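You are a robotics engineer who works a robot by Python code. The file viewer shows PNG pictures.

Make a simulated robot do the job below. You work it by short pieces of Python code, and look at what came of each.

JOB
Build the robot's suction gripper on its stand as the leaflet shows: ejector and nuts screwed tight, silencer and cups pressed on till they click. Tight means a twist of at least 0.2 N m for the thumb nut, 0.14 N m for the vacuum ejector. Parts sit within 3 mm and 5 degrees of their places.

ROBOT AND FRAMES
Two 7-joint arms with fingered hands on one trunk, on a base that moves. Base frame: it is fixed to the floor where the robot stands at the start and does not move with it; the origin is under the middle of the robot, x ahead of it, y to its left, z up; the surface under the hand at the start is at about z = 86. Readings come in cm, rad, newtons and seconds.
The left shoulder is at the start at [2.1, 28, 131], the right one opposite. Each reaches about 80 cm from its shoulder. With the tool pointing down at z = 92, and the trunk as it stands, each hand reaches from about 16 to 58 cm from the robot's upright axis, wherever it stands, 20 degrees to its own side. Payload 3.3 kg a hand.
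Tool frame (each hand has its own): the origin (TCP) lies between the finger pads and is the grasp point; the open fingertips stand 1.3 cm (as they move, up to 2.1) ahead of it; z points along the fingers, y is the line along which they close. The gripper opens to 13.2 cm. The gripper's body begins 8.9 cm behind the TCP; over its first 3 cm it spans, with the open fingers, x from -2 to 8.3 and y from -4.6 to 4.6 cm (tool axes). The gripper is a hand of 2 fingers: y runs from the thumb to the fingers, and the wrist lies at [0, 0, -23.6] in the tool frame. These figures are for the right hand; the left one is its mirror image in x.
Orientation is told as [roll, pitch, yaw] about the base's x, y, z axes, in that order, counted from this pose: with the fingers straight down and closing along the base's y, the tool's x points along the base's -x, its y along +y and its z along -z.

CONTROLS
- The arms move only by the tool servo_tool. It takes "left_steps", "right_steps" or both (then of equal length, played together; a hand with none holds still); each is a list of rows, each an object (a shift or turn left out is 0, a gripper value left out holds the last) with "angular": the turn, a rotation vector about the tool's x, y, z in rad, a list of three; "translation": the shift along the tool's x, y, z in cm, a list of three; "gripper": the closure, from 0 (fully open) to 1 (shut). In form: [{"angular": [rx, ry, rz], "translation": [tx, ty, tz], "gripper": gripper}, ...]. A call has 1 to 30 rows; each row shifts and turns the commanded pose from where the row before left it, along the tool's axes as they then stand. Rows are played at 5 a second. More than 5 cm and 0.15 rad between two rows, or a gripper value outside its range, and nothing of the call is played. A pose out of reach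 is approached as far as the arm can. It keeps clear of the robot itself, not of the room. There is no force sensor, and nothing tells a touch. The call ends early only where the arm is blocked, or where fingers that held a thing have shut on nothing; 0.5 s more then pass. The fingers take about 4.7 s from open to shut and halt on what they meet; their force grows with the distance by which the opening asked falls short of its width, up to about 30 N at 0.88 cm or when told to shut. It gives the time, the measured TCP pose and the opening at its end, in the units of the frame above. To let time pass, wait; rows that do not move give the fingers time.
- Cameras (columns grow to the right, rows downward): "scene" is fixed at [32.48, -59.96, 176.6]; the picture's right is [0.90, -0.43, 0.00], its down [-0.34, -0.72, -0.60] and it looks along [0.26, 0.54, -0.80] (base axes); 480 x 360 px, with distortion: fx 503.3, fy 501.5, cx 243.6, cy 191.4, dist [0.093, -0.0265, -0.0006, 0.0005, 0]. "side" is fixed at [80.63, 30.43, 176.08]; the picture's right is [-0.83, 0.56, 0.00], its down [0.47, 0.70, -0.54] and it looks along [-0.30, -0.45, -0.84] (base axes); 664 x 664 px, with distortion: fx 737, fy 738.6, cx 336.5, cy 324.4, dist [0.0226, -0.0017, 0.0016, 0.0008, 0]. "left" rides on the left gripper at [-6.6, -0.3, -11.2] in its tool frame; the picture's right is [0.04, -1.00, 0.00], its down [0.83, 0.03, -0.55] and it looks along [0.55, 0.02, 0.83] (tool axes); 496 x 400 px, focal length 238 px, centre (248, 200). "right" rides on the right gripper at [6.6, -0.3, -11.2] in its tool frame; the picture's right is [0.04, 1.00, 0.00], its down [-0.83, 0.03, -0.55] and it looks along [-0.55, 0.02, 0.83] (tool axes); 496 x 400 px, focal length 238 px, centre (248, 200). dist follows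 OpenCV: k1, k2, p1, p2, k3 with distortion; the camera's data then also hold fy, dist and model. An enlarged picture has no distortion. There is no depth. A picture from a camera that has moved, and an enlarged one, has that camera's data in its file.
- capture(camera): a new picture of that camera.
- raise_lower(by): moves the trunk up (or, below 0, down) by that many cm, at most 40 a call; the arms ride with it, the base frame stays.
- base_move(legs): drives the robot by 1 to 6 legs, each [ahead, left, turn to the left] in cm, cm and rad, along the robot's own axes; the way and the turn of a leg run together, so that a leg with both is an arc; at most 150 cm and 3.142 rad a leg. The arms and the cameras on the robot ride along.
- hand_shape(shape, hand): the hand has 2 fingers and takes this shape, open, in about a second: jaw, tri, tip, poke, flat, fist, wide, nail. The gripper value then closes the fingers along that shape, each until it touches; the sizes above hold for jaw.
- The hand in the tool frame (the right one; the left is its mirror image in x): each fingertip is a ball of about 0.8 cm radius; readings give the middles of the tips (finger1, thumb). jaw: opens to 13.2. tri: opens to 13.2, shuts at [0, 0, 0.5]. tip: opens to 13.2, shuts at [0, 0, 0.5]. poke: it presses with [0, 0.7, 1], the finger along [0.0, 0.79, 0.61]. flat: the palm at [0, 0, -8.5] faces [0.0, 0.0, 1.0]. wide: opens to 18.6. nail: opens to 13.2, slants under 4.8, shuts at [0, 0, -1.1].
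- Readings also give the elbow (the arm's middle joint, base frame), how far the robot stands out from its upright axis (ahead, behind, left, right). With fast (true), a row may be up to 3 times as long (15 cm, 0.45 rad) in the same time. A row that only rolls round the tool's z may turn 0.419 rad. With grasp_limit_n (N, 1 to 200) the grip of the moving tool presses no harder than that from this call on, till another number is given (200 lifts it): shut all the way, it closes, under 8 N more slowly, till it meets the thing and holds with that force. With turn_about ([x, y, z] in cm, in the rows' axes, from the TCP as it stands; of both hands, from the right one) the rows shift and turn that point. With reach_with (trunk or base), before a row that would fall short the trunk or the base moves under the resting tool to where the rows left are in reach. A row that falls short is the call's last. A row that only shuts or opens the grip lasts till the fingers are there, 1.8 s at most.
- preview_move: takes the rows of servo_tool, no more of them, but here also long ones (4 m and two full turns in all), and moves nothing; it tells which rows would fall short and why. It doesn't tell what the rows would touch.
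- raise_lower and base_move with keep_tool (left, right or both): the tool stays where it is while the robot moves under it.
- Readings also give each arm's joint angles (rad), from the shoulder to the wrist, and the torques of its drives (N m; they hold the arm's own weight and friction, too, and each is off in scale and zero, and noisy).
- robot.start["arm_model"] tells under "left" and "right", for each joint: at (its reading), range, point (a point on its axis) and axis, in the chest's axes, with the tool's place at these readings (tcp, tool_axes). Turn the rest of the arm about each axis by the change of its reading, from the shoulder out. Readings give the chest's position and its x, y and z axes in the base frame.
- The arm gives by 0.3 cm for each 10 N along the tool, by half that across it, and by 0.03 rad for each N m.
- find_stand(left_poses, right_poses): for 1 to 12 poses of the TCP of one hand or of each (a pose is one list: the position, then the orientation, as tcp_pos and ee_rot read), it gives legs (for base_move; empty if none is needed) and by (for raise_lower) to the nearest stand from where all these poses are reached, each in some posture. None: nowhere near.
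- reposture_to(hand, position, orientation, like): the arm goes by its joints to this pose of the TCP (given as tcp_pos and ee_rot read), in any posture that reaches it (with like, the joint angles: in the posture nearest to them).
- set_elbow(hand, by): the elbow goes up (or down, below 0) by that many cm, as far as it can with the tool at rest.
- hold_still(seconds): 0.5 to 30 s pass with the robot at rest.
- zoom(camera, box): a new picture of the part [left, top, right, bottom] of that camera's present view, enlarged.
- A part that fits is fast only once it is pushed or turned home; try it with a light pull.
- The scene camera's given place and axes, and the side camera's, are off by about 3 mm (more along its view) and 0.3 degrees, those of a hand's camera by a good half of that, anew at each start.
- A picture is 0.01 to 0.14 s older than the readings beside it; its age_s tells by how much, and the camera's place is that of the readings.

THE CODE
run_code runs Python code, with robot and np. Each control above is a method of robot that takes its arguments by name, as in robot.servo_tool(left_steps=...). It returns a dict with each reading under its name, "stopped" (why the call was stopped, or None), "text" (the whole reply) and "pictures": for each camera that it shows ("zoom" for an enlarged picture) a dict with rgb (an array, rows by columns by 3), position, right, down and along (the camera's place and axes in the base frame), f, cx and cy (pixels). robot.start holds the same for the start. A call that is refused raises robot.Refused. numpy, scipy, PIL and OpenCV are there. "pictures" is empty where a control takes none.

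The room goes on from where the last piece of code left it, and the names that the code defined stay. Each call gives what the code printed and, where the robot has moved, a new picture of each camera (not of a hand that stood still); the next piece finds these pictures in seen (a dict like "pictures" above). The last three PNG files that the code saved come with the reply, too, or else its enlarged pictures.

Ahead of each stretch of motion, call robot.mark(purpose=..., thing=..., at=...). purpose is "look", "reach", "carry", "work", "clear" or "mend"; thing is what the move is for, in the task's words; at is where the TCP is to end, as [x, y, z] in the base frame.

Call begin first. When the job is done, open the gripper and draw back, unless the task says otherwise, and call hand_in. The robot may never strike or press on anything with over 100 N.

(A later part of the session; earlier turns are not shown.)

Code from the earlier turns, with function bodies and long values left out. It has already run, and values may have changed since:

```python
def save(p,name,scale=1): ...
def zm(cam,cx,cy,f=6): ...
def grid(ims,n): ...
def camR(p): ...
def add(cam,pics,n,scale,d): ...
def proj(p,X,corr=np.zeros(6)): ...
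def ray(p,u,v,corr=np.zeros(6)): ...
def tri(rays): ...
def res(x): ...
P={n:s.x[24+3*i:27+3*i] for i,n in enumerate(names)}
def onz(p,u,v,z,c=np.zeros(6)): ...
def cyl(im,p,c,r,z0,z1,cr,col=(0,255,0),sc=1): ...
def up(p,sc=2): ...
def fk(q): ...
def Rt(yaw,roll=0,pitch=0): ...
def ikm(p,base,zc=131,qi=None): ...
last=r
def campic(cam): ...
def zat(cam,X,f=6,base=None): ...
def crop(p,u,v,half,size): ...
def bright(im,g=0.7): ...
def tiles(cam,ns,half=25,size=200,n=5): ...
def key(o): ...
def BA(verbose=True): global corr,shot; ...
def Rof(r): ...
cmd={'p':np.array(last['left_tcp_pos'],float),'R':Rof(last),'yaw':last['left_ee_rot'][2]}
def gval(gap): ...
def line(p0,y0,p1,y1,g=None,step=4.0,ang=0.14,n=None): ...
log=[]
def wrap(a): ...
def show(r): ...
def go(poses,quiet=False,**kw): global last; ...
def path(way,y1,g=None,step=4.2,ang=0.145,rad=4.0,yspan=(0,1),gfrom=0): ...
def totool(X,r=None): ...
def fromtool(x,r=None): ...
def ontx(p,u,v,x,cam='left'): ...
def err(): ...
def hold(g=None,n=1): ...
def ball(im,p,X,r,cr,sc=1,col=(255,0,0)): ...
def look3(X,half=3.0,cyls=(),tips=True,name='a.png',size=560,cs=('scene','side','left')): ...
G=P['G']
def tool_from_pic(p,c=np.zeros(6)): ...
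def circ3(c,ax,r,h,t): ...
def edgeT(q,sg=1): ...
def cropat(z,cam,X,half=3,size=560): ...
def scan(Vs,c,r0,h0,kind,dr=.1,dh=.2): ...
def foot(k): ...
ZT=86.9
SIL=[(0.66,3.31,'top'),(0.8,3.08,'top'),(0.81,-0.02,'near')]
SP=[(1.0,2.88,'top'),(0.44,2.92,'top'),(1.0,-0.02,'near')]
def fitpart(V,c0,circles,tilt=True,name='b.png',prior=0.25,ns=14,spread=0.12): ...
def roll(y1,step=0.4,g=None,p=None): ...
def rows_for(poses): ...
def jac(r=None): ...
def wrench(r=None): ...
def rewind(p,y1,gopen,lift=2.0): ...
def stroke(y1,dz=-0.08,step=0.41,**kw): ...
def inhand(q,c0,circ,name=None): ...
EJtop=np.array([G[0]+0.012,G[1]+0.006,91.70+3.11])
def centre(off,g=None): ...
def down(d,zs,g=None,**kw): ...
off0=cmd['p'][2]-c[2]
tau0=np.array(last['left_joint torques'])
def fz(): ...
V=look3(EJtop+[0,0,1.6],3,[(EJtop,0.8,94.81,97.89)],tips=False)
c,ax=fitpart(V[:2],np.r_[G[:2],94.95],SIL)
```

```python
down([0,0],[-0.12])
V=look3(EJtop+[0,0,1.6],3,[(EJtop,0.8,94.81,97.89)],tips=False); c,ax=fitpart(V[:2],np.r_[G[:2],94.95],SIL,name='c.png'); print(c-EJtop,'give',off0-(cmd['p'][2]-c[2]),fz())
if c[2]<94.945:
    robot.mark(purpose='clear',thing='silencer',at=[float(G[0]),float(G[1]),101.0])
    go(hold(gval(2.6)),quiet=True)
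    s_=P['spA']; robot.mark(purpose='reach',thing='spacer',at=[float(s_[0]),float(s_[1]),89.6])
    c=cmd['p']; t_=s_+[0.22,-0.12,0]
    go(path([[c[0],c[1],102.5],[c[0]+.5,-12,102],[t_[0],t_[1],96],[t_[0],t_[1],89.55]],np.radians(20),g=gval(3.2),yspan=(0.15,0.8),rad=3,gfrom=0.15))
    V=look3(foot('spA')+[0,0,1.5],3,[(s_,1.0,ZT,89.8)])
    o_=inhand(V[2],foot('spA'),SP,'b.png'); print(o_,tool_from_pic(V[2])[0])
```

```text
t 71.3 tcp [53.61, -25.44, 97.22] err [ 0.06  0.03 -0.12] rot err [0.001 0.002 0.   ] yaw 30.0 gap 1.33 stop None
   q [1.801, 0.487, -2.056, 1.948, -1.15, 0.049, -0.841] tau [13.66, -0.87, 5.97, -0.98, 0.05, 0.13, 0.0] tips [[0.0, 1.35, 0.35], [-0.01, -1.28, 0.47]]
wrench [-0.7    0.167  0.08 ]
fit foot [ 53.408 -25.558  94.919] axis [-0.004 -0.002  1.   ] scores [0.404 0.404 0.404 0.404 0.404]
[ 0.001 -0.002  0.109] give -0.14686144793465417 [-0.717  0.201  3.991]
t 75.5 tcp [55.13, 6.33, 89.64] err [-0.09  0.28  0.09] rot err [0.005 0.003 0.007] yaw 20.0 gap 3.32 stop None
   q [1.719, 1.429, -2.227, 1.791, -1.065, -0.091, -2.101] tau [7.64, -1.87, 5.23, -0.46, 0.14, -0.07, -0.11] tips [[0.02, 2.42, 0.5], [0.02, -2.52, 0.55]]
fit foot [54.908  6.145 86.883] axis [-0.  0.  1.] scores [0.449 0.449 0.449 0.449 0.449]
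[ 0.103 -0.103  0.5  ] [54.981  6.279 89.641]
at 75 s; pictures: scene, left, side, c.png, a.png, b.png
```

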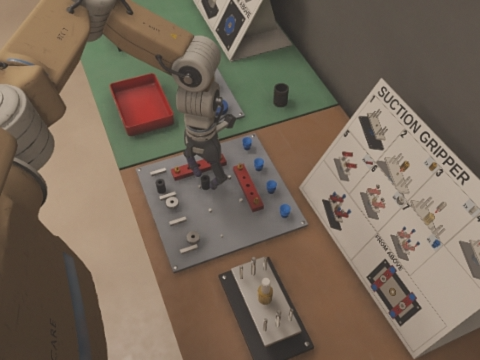

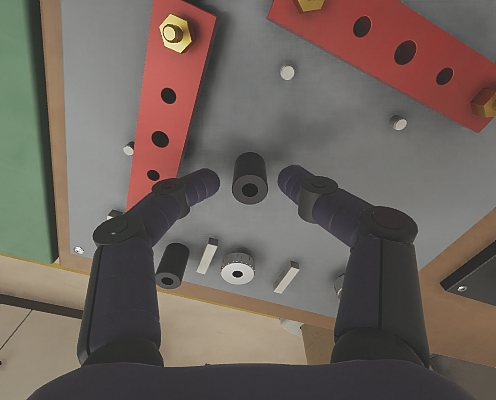

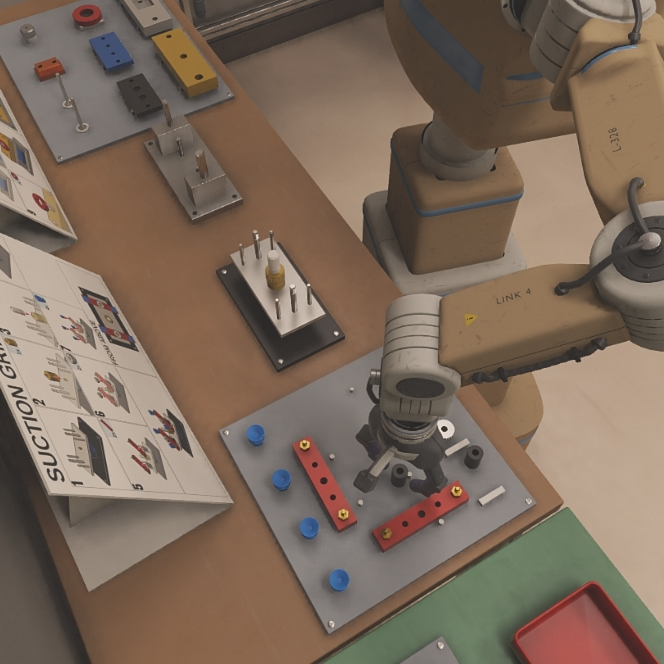

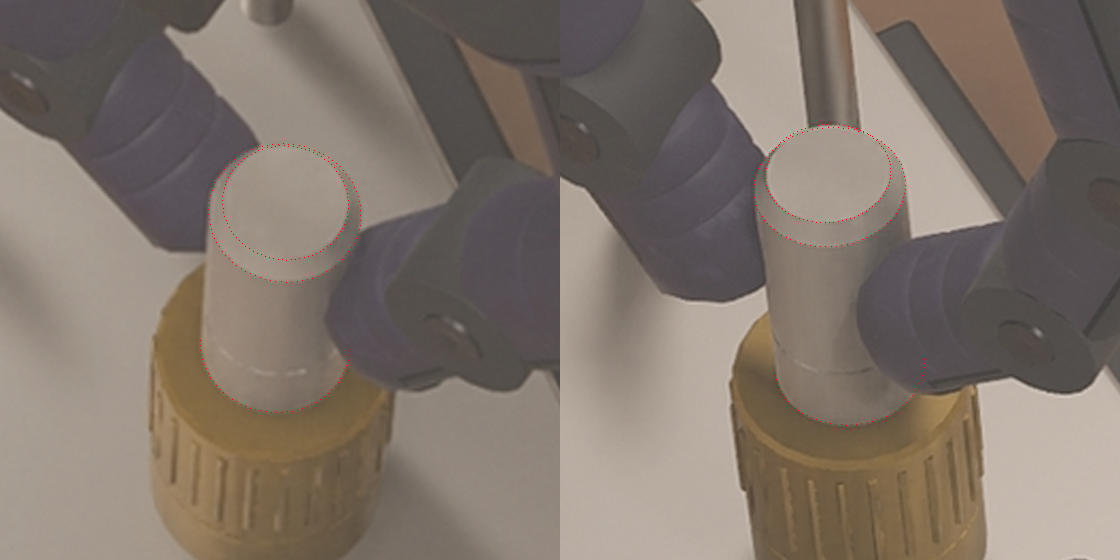

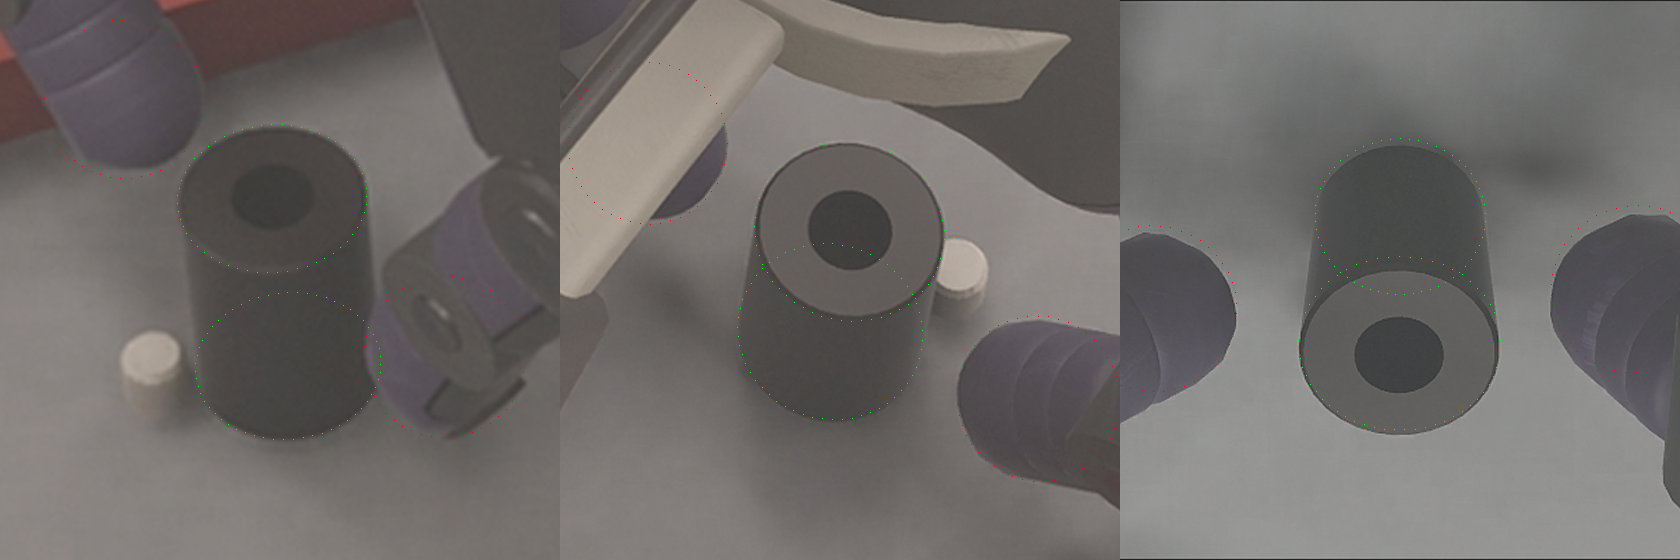

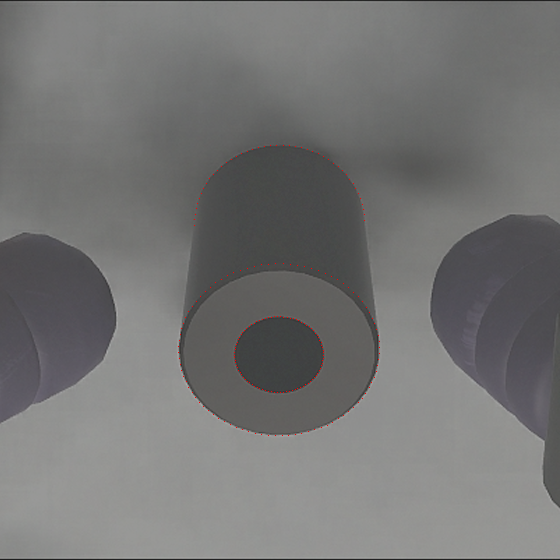

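```python
def grip(o_,k,circ,gap,force,zf=None):
    ps=centre(o_,gval(gap)); ps+=[(ps[0][0],cmd['yaw'],1.0)]
    go(ps,grasp_limit_n=force); print('cmd-part',cmd['p']-foot(k))
    V=look3(foot(k)+[0,0,1.3],3,tips=False,name='c.png',cs=('scene','side')); return fitpart(V[:2],foot(k),circ,name='c.png')
c,ax=grip(o_,'spA',SP,2.7,15); hgt=cmd['p'][2]-c[2]
if 1.4<last['left_finger_gap']<2.2 and ax[2]>0.998:
    T_=P['Rs']; robot.mark(purpose='carry',thing='spacer',at=[float(T_[0]),float(T_[1]),94.3])
    c=cmd['p']; t_=T_+[0.13,0.05,0]
    go(path([[c[0],c[1],96],[c[0]-.5,-10,102.5],[t_[0],t_[1],102.8],[t_[0],t_[1],T_[2]+0.5+hgt]],np.radians(34),rad=2.5,yspan=(.15,.8)))
    V=look3(T_+[0,0,1.7],3,[(T_,1,97.8,100.7)],tips=False); c,ax=fitpart(V[:2],T_+[0,0,.5],SP); print(c-T_)
```

```text
t 77.2 tcp [55.03, 5.94, 89.79] err [-0.14  0.05  0.24] rot err [0.003 0.002 0.008] yaw 20.0 gap 1.72 stop None
   q [1.719, 1.429, -2.225, 1.801, -1.065, -0.096, -2.091] tau [6.68, -2.35, 4.92, -0.19, 0.09, -0.09, -0.07] tips [[-0.01, 1.52, 0.53], [0.0, -1.71, 0.36]]
cmd-part [ 0.169 -0.28   2.65 ]
fit foot [54.946  5.987 86.989] axis [-0.002  0.005  1.   ] scores [0.432 0.432 0.432 0.432 0.432]
t 80.6 tcp [53.25, -30.98, 100.46] err [ 0.04 -0.08  0.11] rot err [0.003 0.002 0.004] yaw 34.0 gap 1.52 stop None
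   q [1.833, 0.328, -1.963, 1.838, -1.213, 0.154, -0.702] tau [13.53, -0.19, 5.62, -1.43, 0.13, -0.02, -0.12] tips [[-0.01, 1.52, 0.53], [-0.04, -1.66, 0.54]]
fit foot [ 53.127 -31.009  97.6  ] axis [-0.009  0.006  1.   ] scores [0.47 0.47 0.47 0.47 0.47]
[ 0.052 -0.054  0.308]
at 81 s; pictures: scene, left, side, c.png, a.png, b.png
```

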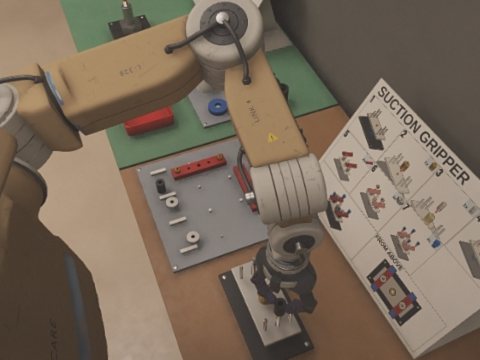

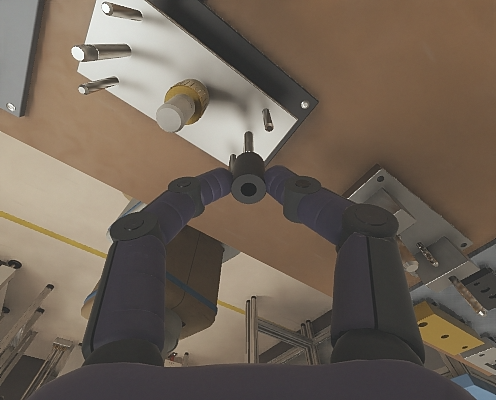

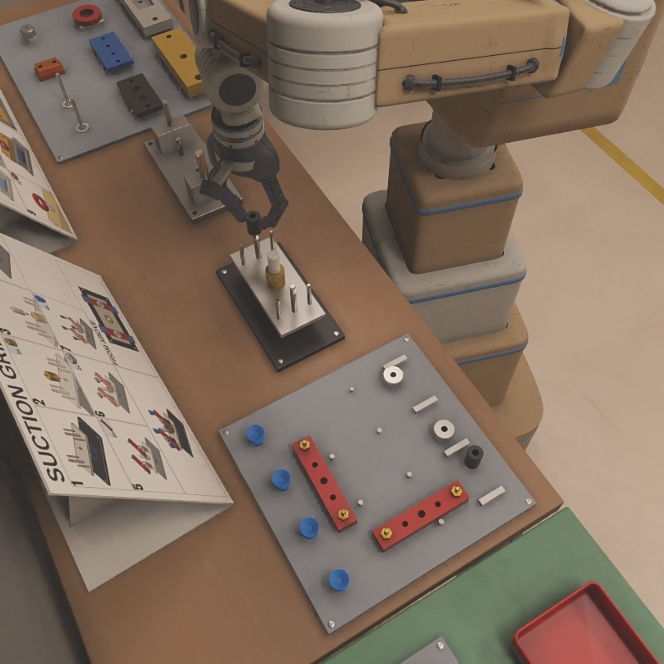

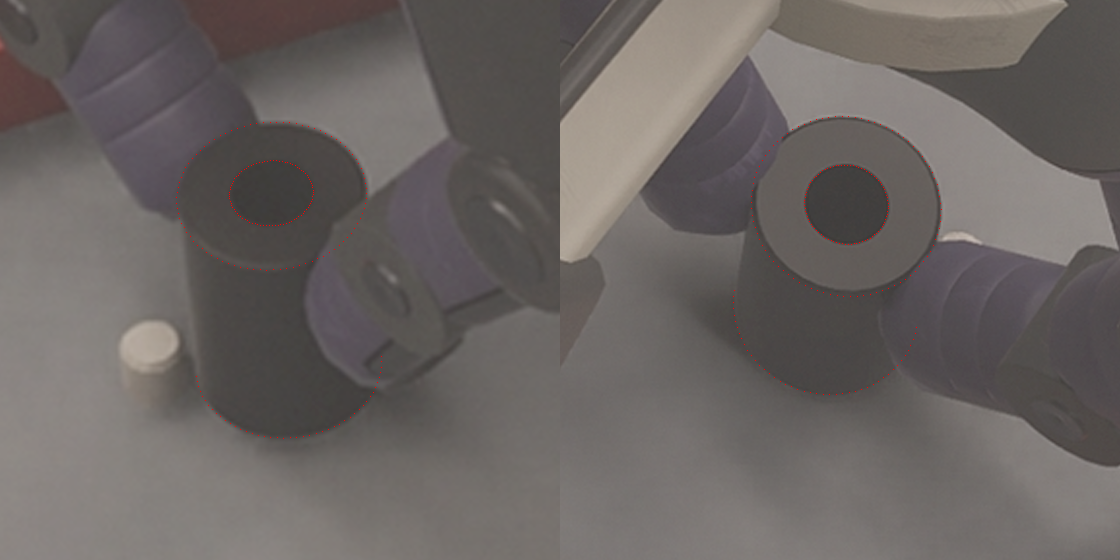

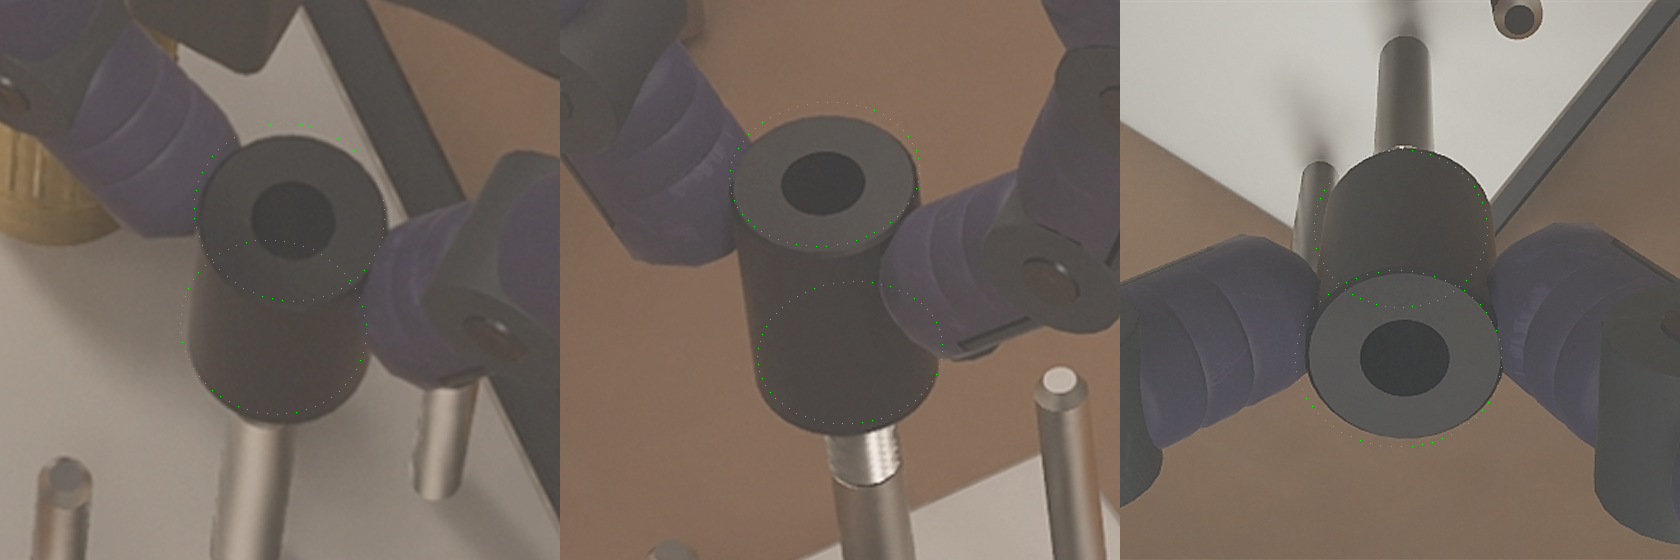

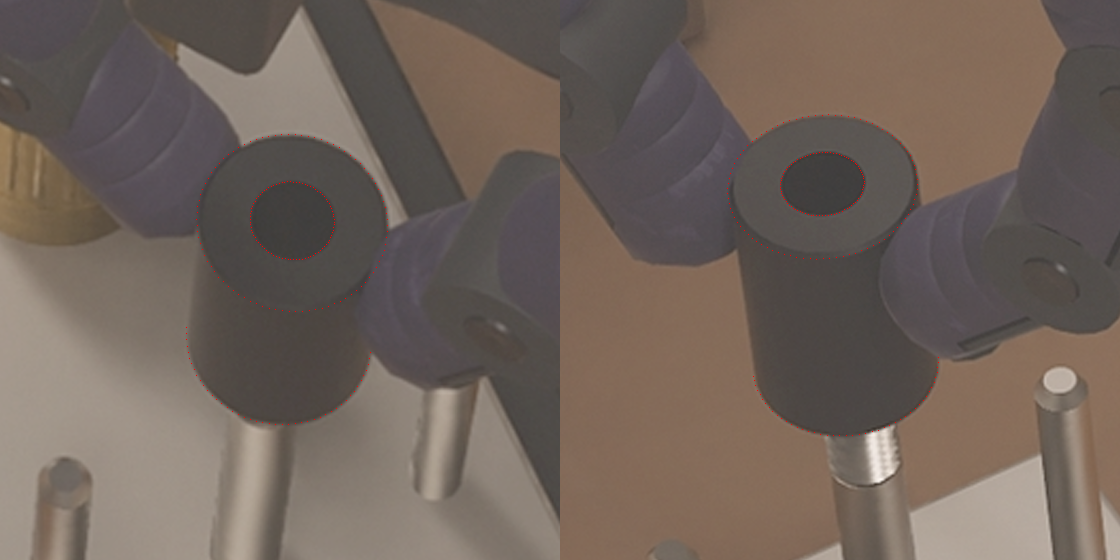

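```python
def meas(T_,zf,circ,h=1.5,cs=('scene','side','left')):
    global V
    V=look3(np.r_[T_[:2],zf+h],3,tips=False,cs=cs); c,ax=fitpart(V[:2],np.r_[T_[:2],zf],circ); g=off0-(cmd['p'][2]-c[2]); print('rel',c-T_,'give',round(g,3),'F',fz()); return c,ax,g
def slide_on(T_,c,circ,zseat):
    global off0,tau0
    off0=cmd['p'][2]-c[2]; tau0=np.array(last['left_joint torques']); h=c[2]-T_[2]
    down(T_-c,[h*.3,h*.8,h+.25,h+.6])
    c,ax,g=meas(T_,T_[2]-.6,circ)
    if g<0.15:
        L=c[2]-zseat; down((T_-c-ax*1.4)*0.7,[0.5]+list(np.linspace(1.3,L-0.6,int(np.ceil(L/1.1))-1))+[L-.2,L])
        c,ax,g=meas(T_,zseat,circ)
    return c,ax,g
c,ax,g=slide_on(P['Rs'],c,SP,91.6)
```

```text
t 81.7 tcp [53.3, -30.87, 99.59] err [ 0.15 -0.02  0.14] rot err [0.002 0.001 0.004] yaw 34.0 gap 1.52 stop None
   q [1.813, 0.328, -1.972, 1.833, -1.203, 0.133, -0.707] tau [12.71, -0.23, 5.28, -1.13, 0.11, -0.02, -0.11] tips [[-0.01, 1.52, 0.53], [-0.04, -1.66, 0.54]]
wrench [-0.122 -0.123 -0.03 ]
fit foot [ 53.122 -30.95   96.736] axis [-0.01   0.008  1.   ] scores [0.481 0.481 0.481 0.481 0.481]
rel [ 0.046  0.005 -0.556] give 0.044 F [-0.007  0.061 -2.068]
t 83.6 tcp [53.12, -30.91, 94.58] err [-0.01 -0.05  0.27] rot err [0.002 0.001 0.004] yaw 34.0 gap 1.51 stop None
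   q [1.691, 0.304, -2.026, 1.761, -1.138, 0.03, -0.752] tau [13.02, -0.42, 4.72, -1.2, 0.17, 0.05, -0.16] tips [[-0.01, 1.52, 0.53], [-0.04, -1.66, 0.54]]
wrench [-0.449 -0.258 -0.08 ]
fit foot [ 53.042 -30.95   91.652] axis [-0.003 -0.002  1.   ] scores [0.314 0.314 0.314 0.314 0.314]
rel [-0.033  0.005 -5.64 ] give 0.096 F [-0.297 -0.04  -2.633]
at 84 s; pictures: scene, left, side, a.png, b.png
```

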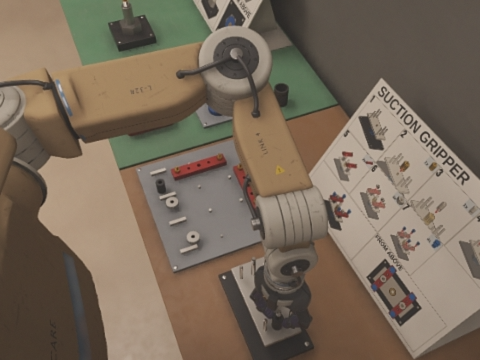

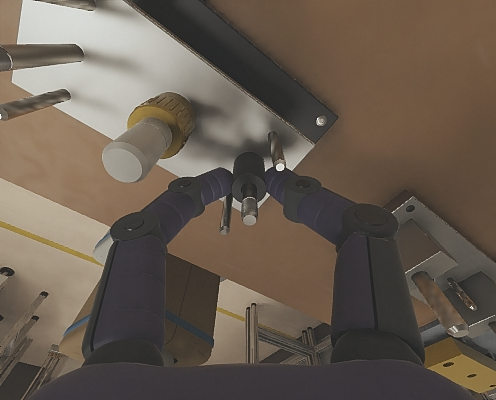

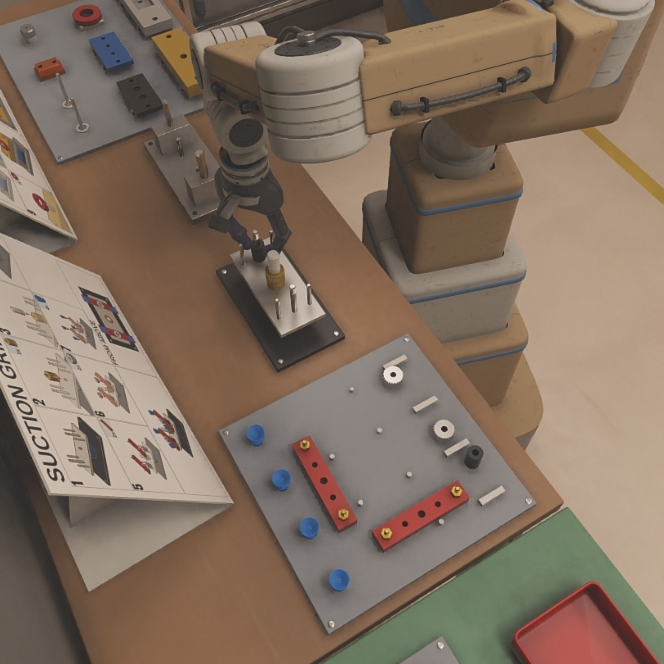

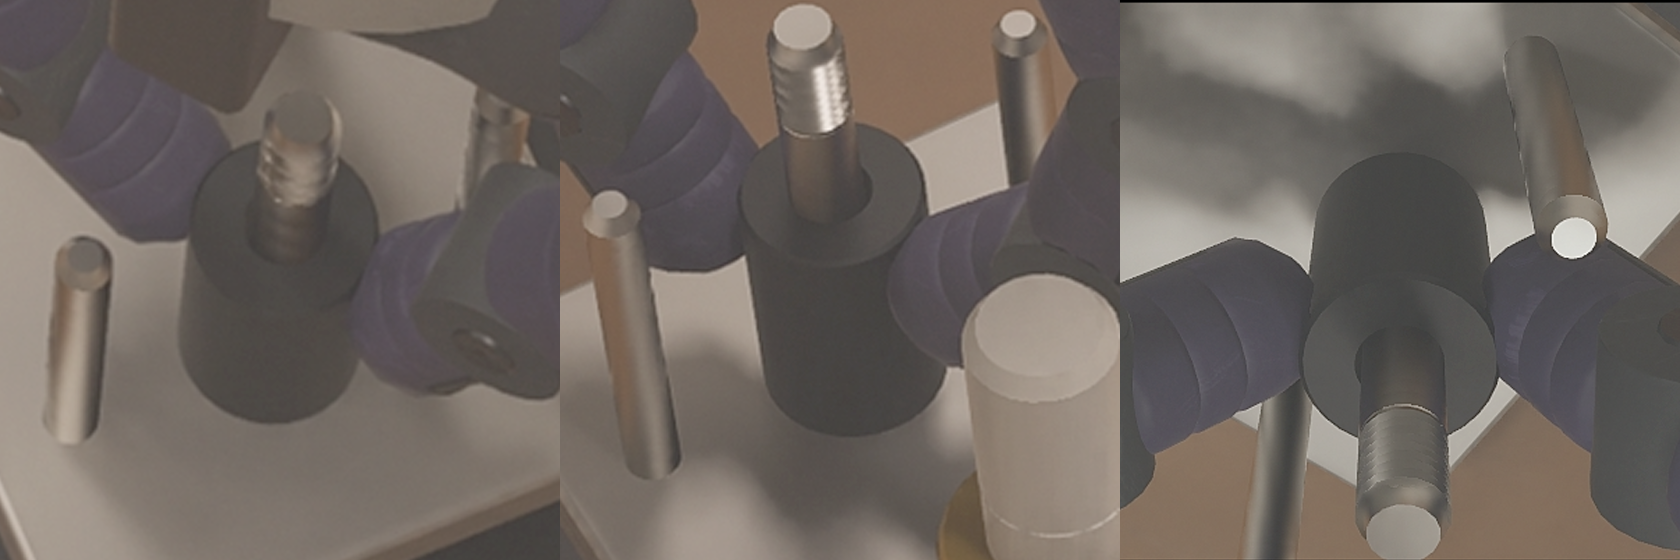

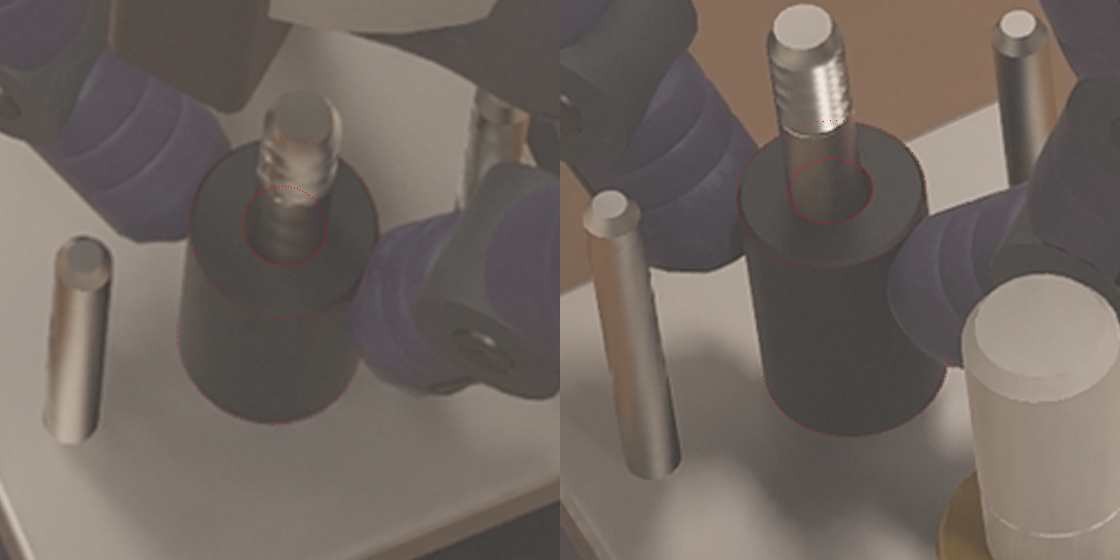

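```python
def F3(v): return [float(x) for x in v]
robot.mark(purpose='clear',thing='spacer',at=F3(np.r_[cmd['p'][:2],101]))
go(hold(gval(2.9)),quiet=True)
s_=P['spB']; robot.mark(purpose='reach',thing='spacer',at=F3(np.r_[s_[:2],89.6]))
c=cmd['p']; t_=s_+[0.18,-0.18,0]
go(path([[c[0],c[1],102.5],[c[0]-3,-12,102],[t_[0],t_[1],96],[t_[0],t_[1],89.5]],cmd['yaw'],g=gval(3.2),rad=2.5,gfrom=0.15))
V=look3(foot('spB')+[0,0,1.5],3,[(s_,1.0,ZT,89.8)])
o_=inhand(V[2],foot('spB'),SP,'b.png'); print(o_,tool_from_pic(V[2])[0])
```

```text
t 87.6 tcp [47.66, 0.51, 98.82] err [ 1.77 -8.77  9.32] rot err [-0.002  0.001  0.004] yaw 34.0 gap 3.15 stop None
   q [2.012, 1.557, -2.124, 2.374, -1.485, -0.082, -1.379] tau [4.9, -4.71, 4.59, 0.01, 0.06, -0.07, -0.07] tips [[0.0, 2.44, 0.44], [0.05, -2.52, 0.53]]
fit foot [45.703  9.451 86.841] axis [ 0. -0.  1.] scores [0.457 0.457 0.457 0.457 0.457]
[-3.455  8.517  0.48 ] [47.634  0.445 98.607]
at 88 s; pictures: scene, left, side, a.png, b.png
```

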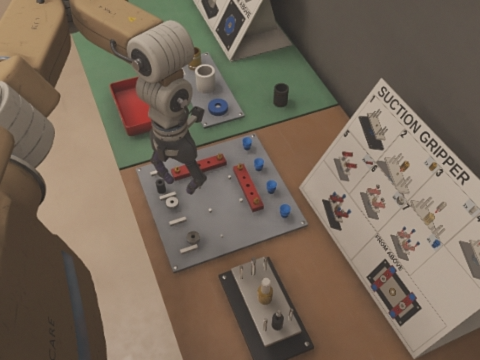

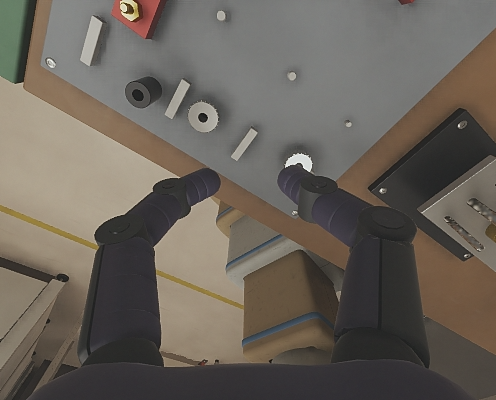

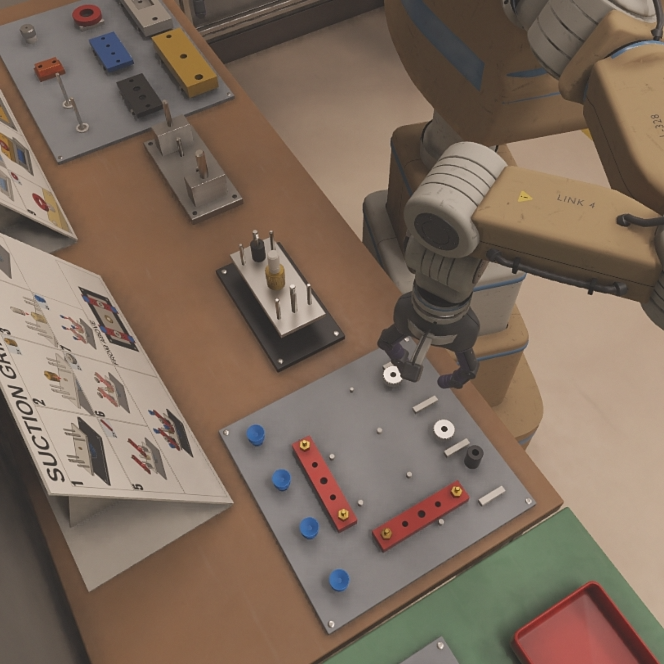

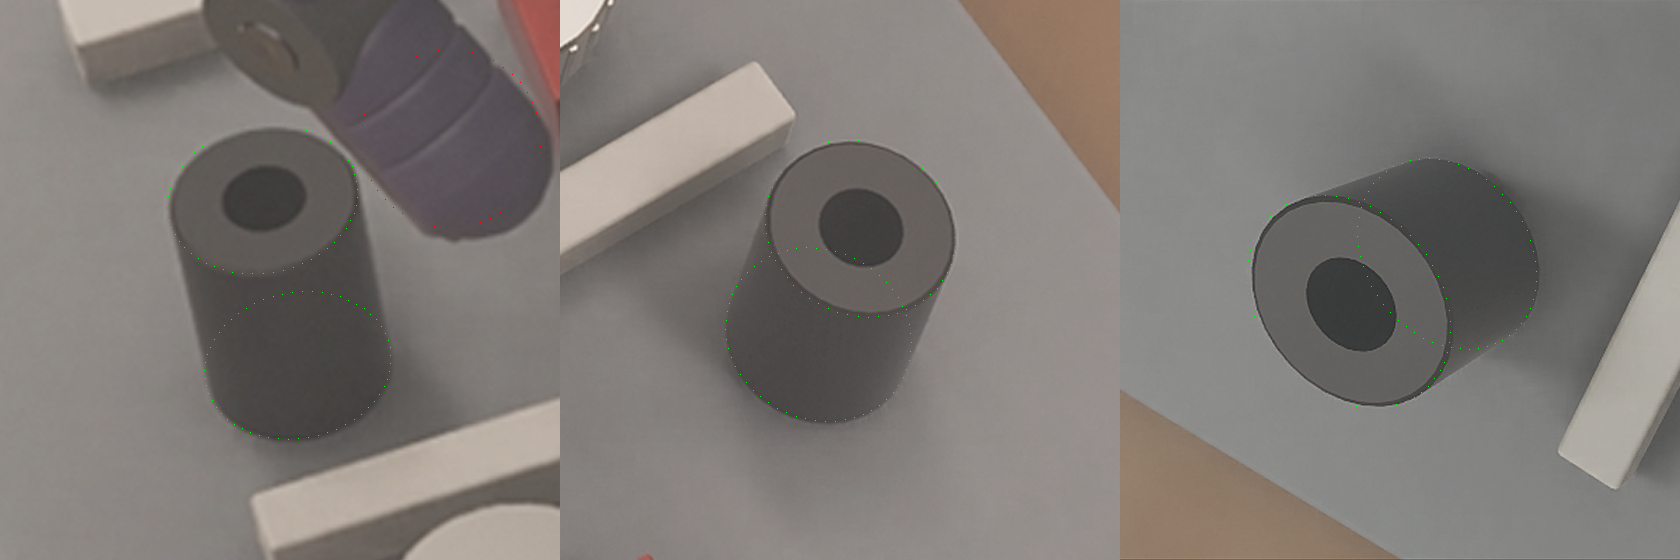

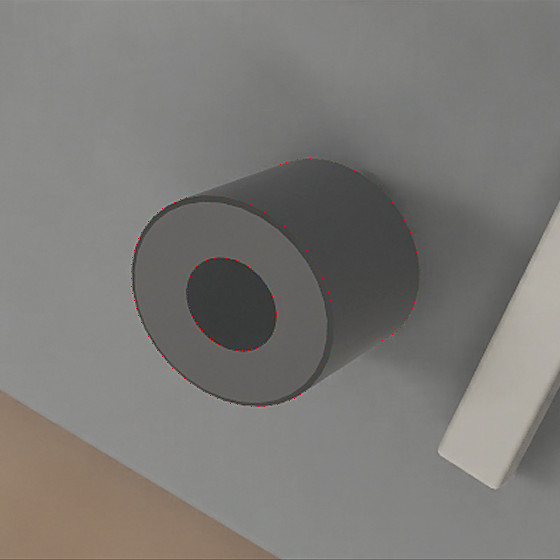

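```python
print(last['text'])
def resync():
    pp,Rp=tool_from_pic(campic('left'))
    cmd['p']=(np.array(last['left_tcp_pos'])+pp)/2-[-0.12,0.12,0.08]
    yw=cmd['yaw']+wrap(last['left_ee_rot'][2]-cmd['yaw']); cmd['yaw']=yw; cmd['R']=Rof(last)
resync(); print(cmd)
ps=path([[t_[0],t_[1],94.5],[t_[0],t_[1],89.5]],cmd['yaw'],rad=2.5)
print(robot.preview_move(left_steps=rows_for(ps))['text'])
```

```text
clock: 87.6
left_tcp_pos: [47.66, 0.51, 98.82]
left_ee_rot: [-0.001, 0.002, 0.597]
left_finger_gap: 3.15
left_shape: jaw
left_fingertips: [[0.0, 2.44, 0.44], [0.05, -2.52, 0.53]]
left_joint angles: [2.012, 1.557, -2.124, 2.374, -1.485, -0.082, -1.379]
left_joint torques: [4.9, -4.71, 4.59, 0.01, 0.06, -0.07, -0.07]
left_elbow: [37.29, 17.69, 131.34]
left hand out of reach, approached as far as the arm can: row 12 (row 12: joint 3, 5 at its end (1 is at the shoulder); short by 2.3 cm and 0.0 rad)
right_tcp_pos: [43.19, -61.34, 115.84]
right_ee_rot: [-0.002, 0.001, -0.355]
right_finger_gap: 13.19
right_shape: jaw
right_fingertips: [[0.06, 7.39, 0.5], [-0.11, -7.38, 0.53]]
right_joint angles: [2.274, 0.234, -2.016, 1.726, -1.204, 0.627, 1.456]
right_joint torques: [12.22, 0.26, 3.88, -3.16, -0.01, -0.06, 0.03]
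right_elbow: [25.1, -72.96, 149.45]
left joints allow a turn about the tool's z of: [1.571, -4.363]
trunk travel left (down, up): [-59.6, 16.5]
robot x, y, heading: [12.35, -34.32, -0.351]
stands out: [42.4, 28.7, 63.7, 38.4]
chest position: [13.39, -34.05, 131.51]
chest axes: [[0.9378, -0.347, -0.0079], [0.347, 0.9379, -0.0016], [0.0079, -0.0012, 1.0]]
{'p': array([47.767,  0.357, 98.634]), 'R': array([[-0.827, -0.562, -0.001],
       [-0.562,  0.827, -0.002],
       [ 0.002, -0.001, -1.   ]]), 'yaw': 0.5970000000000001}
left hand would fall short: row 1, 2, 3, 4 (row 1: joint 5 at its end (1 is at the shoulder); short by 1.1 cm and 0.0 rad; another posture of the arm reaches the last pose; with reach_with the robot looks for a place from which the rows are in reach)
left fingertips at the last pose, as now bent (base frame): [[44.4, 11.3, 89.1], [47.1, 7.2, 89.1]]
at 88 s; pictures: scene, side
```

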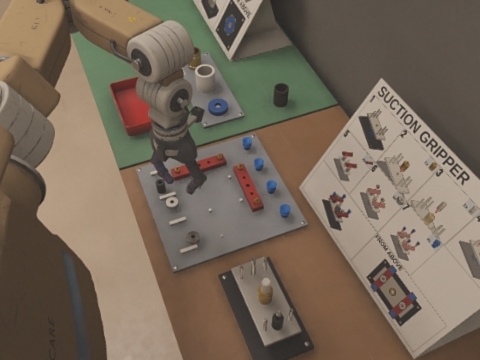

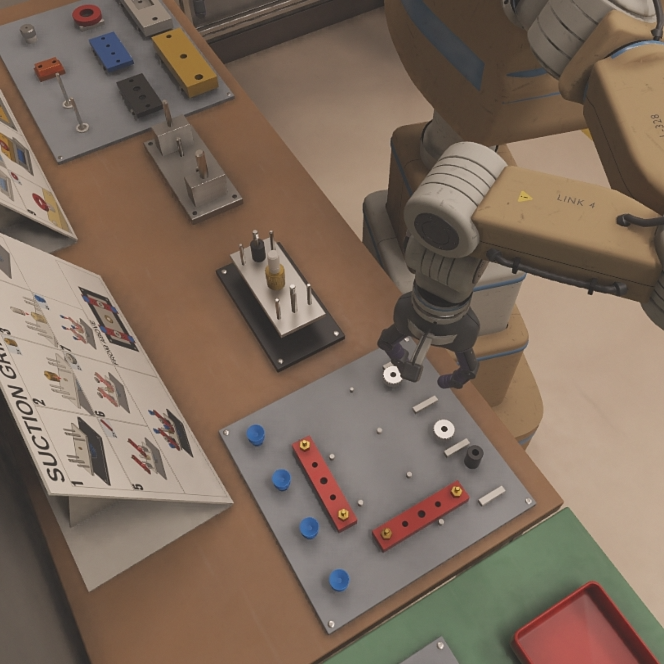

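```python
def prev(ps):
    t=robot.preview_move(left_steps=rows_for(ps[:30]))['text']; ok=t.startswith('every row'); 
    if not ok: print(t)
    return ok
c=cmd['p']
for way in ([[c[0],c[1]+1,93.3],[t_[0],t_[1],93],[t_[0],t_[1],89.5]],[[c[0]+1,c[1]+3,94],[t_[0],t_[1],93],[t_[0],t_[1],89.5]],[[t_[0],t_[1],92.6],[t_[0],t_[1],89.5]]):
    print(prev(path(way,cmd['yaw'],rad=2.5)))
```

```text
True
True
left hand would fall short: row 1, 2, 3, 4 (row 1: joint 5 at its end (1 is at the shoulder); short by 1.0 cm and 0.0 rad; another posture of the arm reaches the last pose; with reach_with the robot looks for a place from which the rows are in reach)
left fingertips at the last pose, as now bent (base frame): [[44.4, 11.3, 89.1], [47.2, 7.2, 89.1]]
False
at 88 s; pictures: scene, side
```

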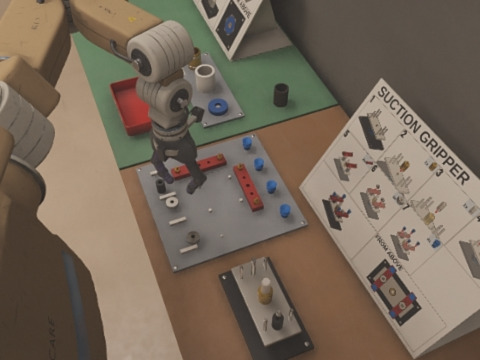

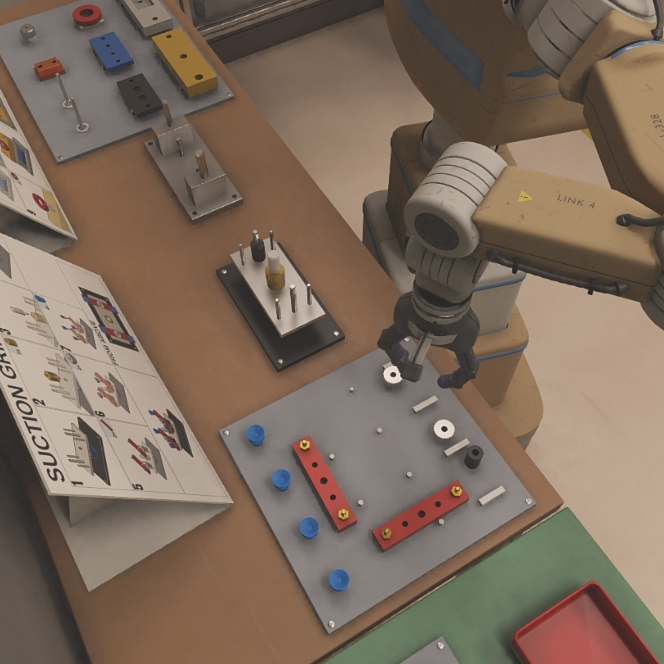

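```python
def go(poses,quiet=False,**kw):
    global last
    for i in range(0,len(poses),30):
        ps=poses[i:i+30]
        if len(ps)>5 and not prev(ps): raise RuntimeError('preview short')
        r=robot.servo_tool(left_steps=rows_for(ps),**kw); last=r
        q=ps[-1]; cmd['p']=np.array(q[0],float); cmd['yaw']=q[1]; cmd['R']=Rt(q[1],*(q[3] if len(q)>3 else ()))
        log.append((cmd['p'].copy(),cmd['yaw'],{k:v for k,v in r.items() if k!='pictures'}))
        if not quiet: show(r)
        if r['stopped'] or 'out of reach' in r['text']: print(r['text']); raise RuntimeError('stopped')
    return r
go(path([[c[0]+1,c[1]+3,94],[t_[0],t_[1],93.2],[t_[0],t_[1],89.5]],cmd['yaw'],rad=2))
V=look3(foot('spB')+[0,0,1.5],3,[(s_,1.0,ZT,89.8)])
o_=inhand(V[2],foot('spB'),SP,'b.png'); print(o_,tool_from_pic(V[2]))
```

```text
t 89.6 tcp [45.74, 9.3, 89.58] err [-0.15  0.02  0.08] rot err [ 0.001  0.001 -0.   ] yaw 34.2 gap 3.15 stop None
   q [1.621, 1.765, -2.157, 2.053, -1.086, -0.251, -1.962] tau [2.78, -1.43, 4.09, 0.45, 0.13, -0.03, -0.04] tips [[0.0, 2.44, 0.44], [0.05, -2.52, 0.53]]
fit foot [45.639  9.537 86.918] axis [ 0. -0.  1.] scores [0.426 0.426 0.426 0.426 0.425]
[-0.031  0.162  0.5  ] (array([45.697,  9.38 , 89.613]), array([[-0.828, -0.561, -0.002],
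       [-0.561,  0.828,  0.   ],
       [ 0.002,  0.002, -1.   ]]))
at 90 s; pictures: scene, left, side, a.png, b.png
```

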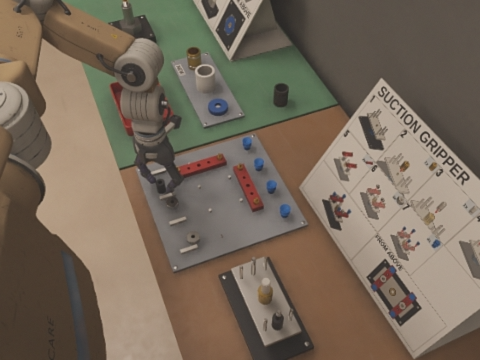

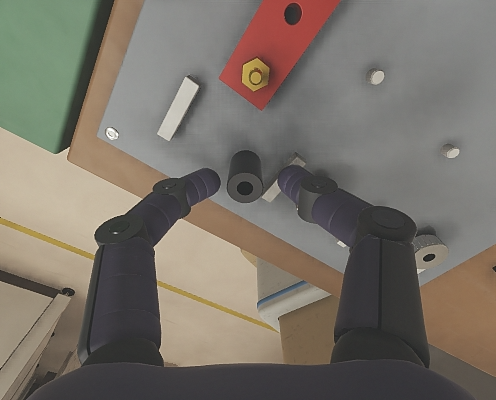

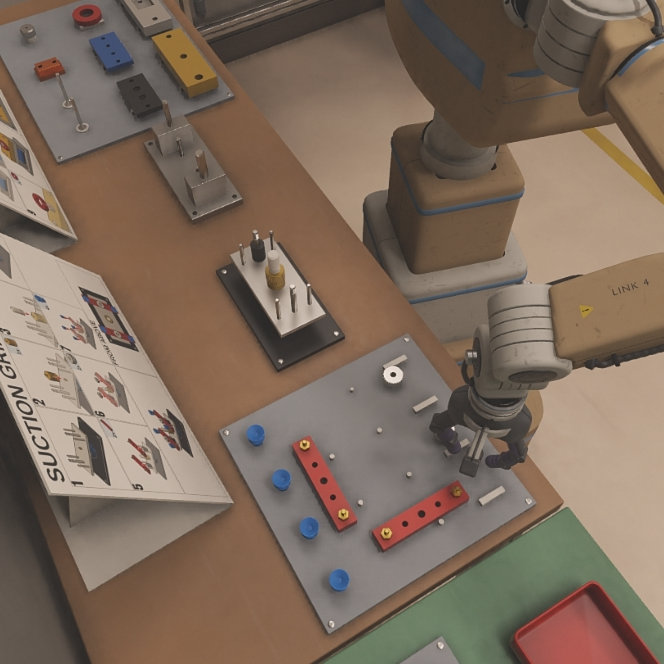

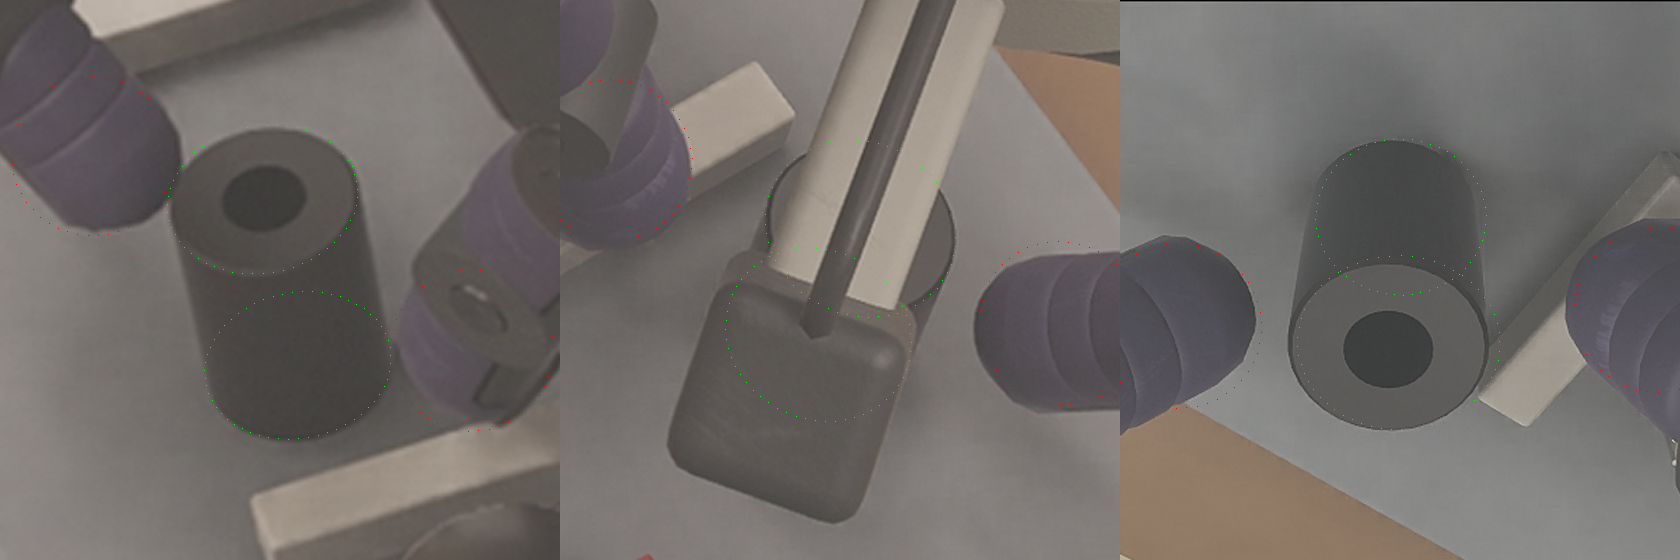

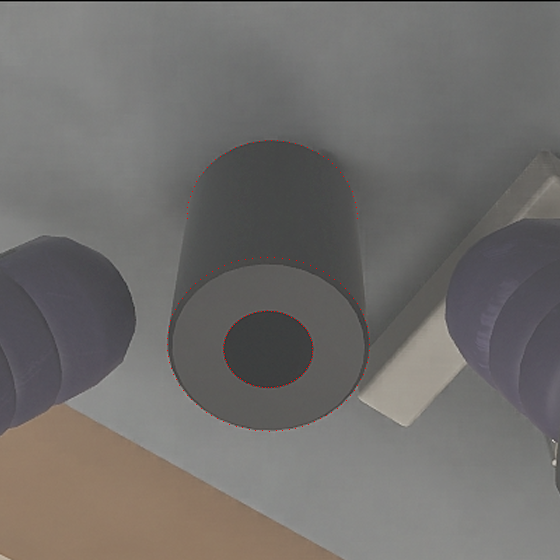

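```python
ps=centre(o_*0.8,gval(2.7)); ps+=[(ps[0][0],cmd['yaw'],1.0)]
go(ps,grasp_limit_n=15); hgt=cmd['p'][2]-ZT
if 1.4<last['left_finger_gap']<2.2:
    T_=P['Ls']; robot.mark(purpose='carry',thing='spacer',at=[float(T_[0]),float(T_[1]),94.3])
    c=cmd['p']; t_=T_+[0.08,0.05,0]
    go(path([[c[0],c[1],93],[54,-3,97],[t_[0],-14,102],[t_[0],t_[1],102],[t_[0],t_[1],T_[2]+0.7+hgt]],np.radians(34),rad=3))
    V=look3(T_+[0,0,1.7],3,[(T_,1,97.8,100.7)],tips=False); c,ax=fitpart(V[:2],T_+[0,0,.5],SP); print(c-T_)
```

```text
t 91.0 tcp [45.74, 9.37, 89.54] err [-0.11 -0.    0.04] rot err [-0.     0.002 -0.   ] yaw 34.2 gap 1.59 stop None
   q [1.621, 1.77, -2.154, 2.051, -1.087, -0.25, -1.969] tau [2.66, -1.8, 4.47, 0.69, 0.04, -0.09, -0.01] tips [[-0.01, 1.36, 0.49], [0.03, -1.58, 0.4]]
t 94.1 tcp [53.64, -20.27, 100.74] err [-0.15 -0.14  0.14] rot err [-0.     0.002  0.004] yaw 34.0 gap 1.58 stop None
   q [1.918, 0.684, -2.039, 2.103, -1.229, 0.103, -0.817] tau [11.84, -1.53, 4.88, -0.74, 0.15, -0.05, -0.09] tips [[-0.01, 1.36, 0.49], [0.03, -1.58, 0.4]]
fit foot [ 53.705 -20.276  98.034] axis [-0.006 -0.002  1.   ] scores [0.442 0.442 0.442 0.442 0.442]
[-0.007 -0.093  0.735]
at 94 s; pictures: scene, left, side, a.png, b.png
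```

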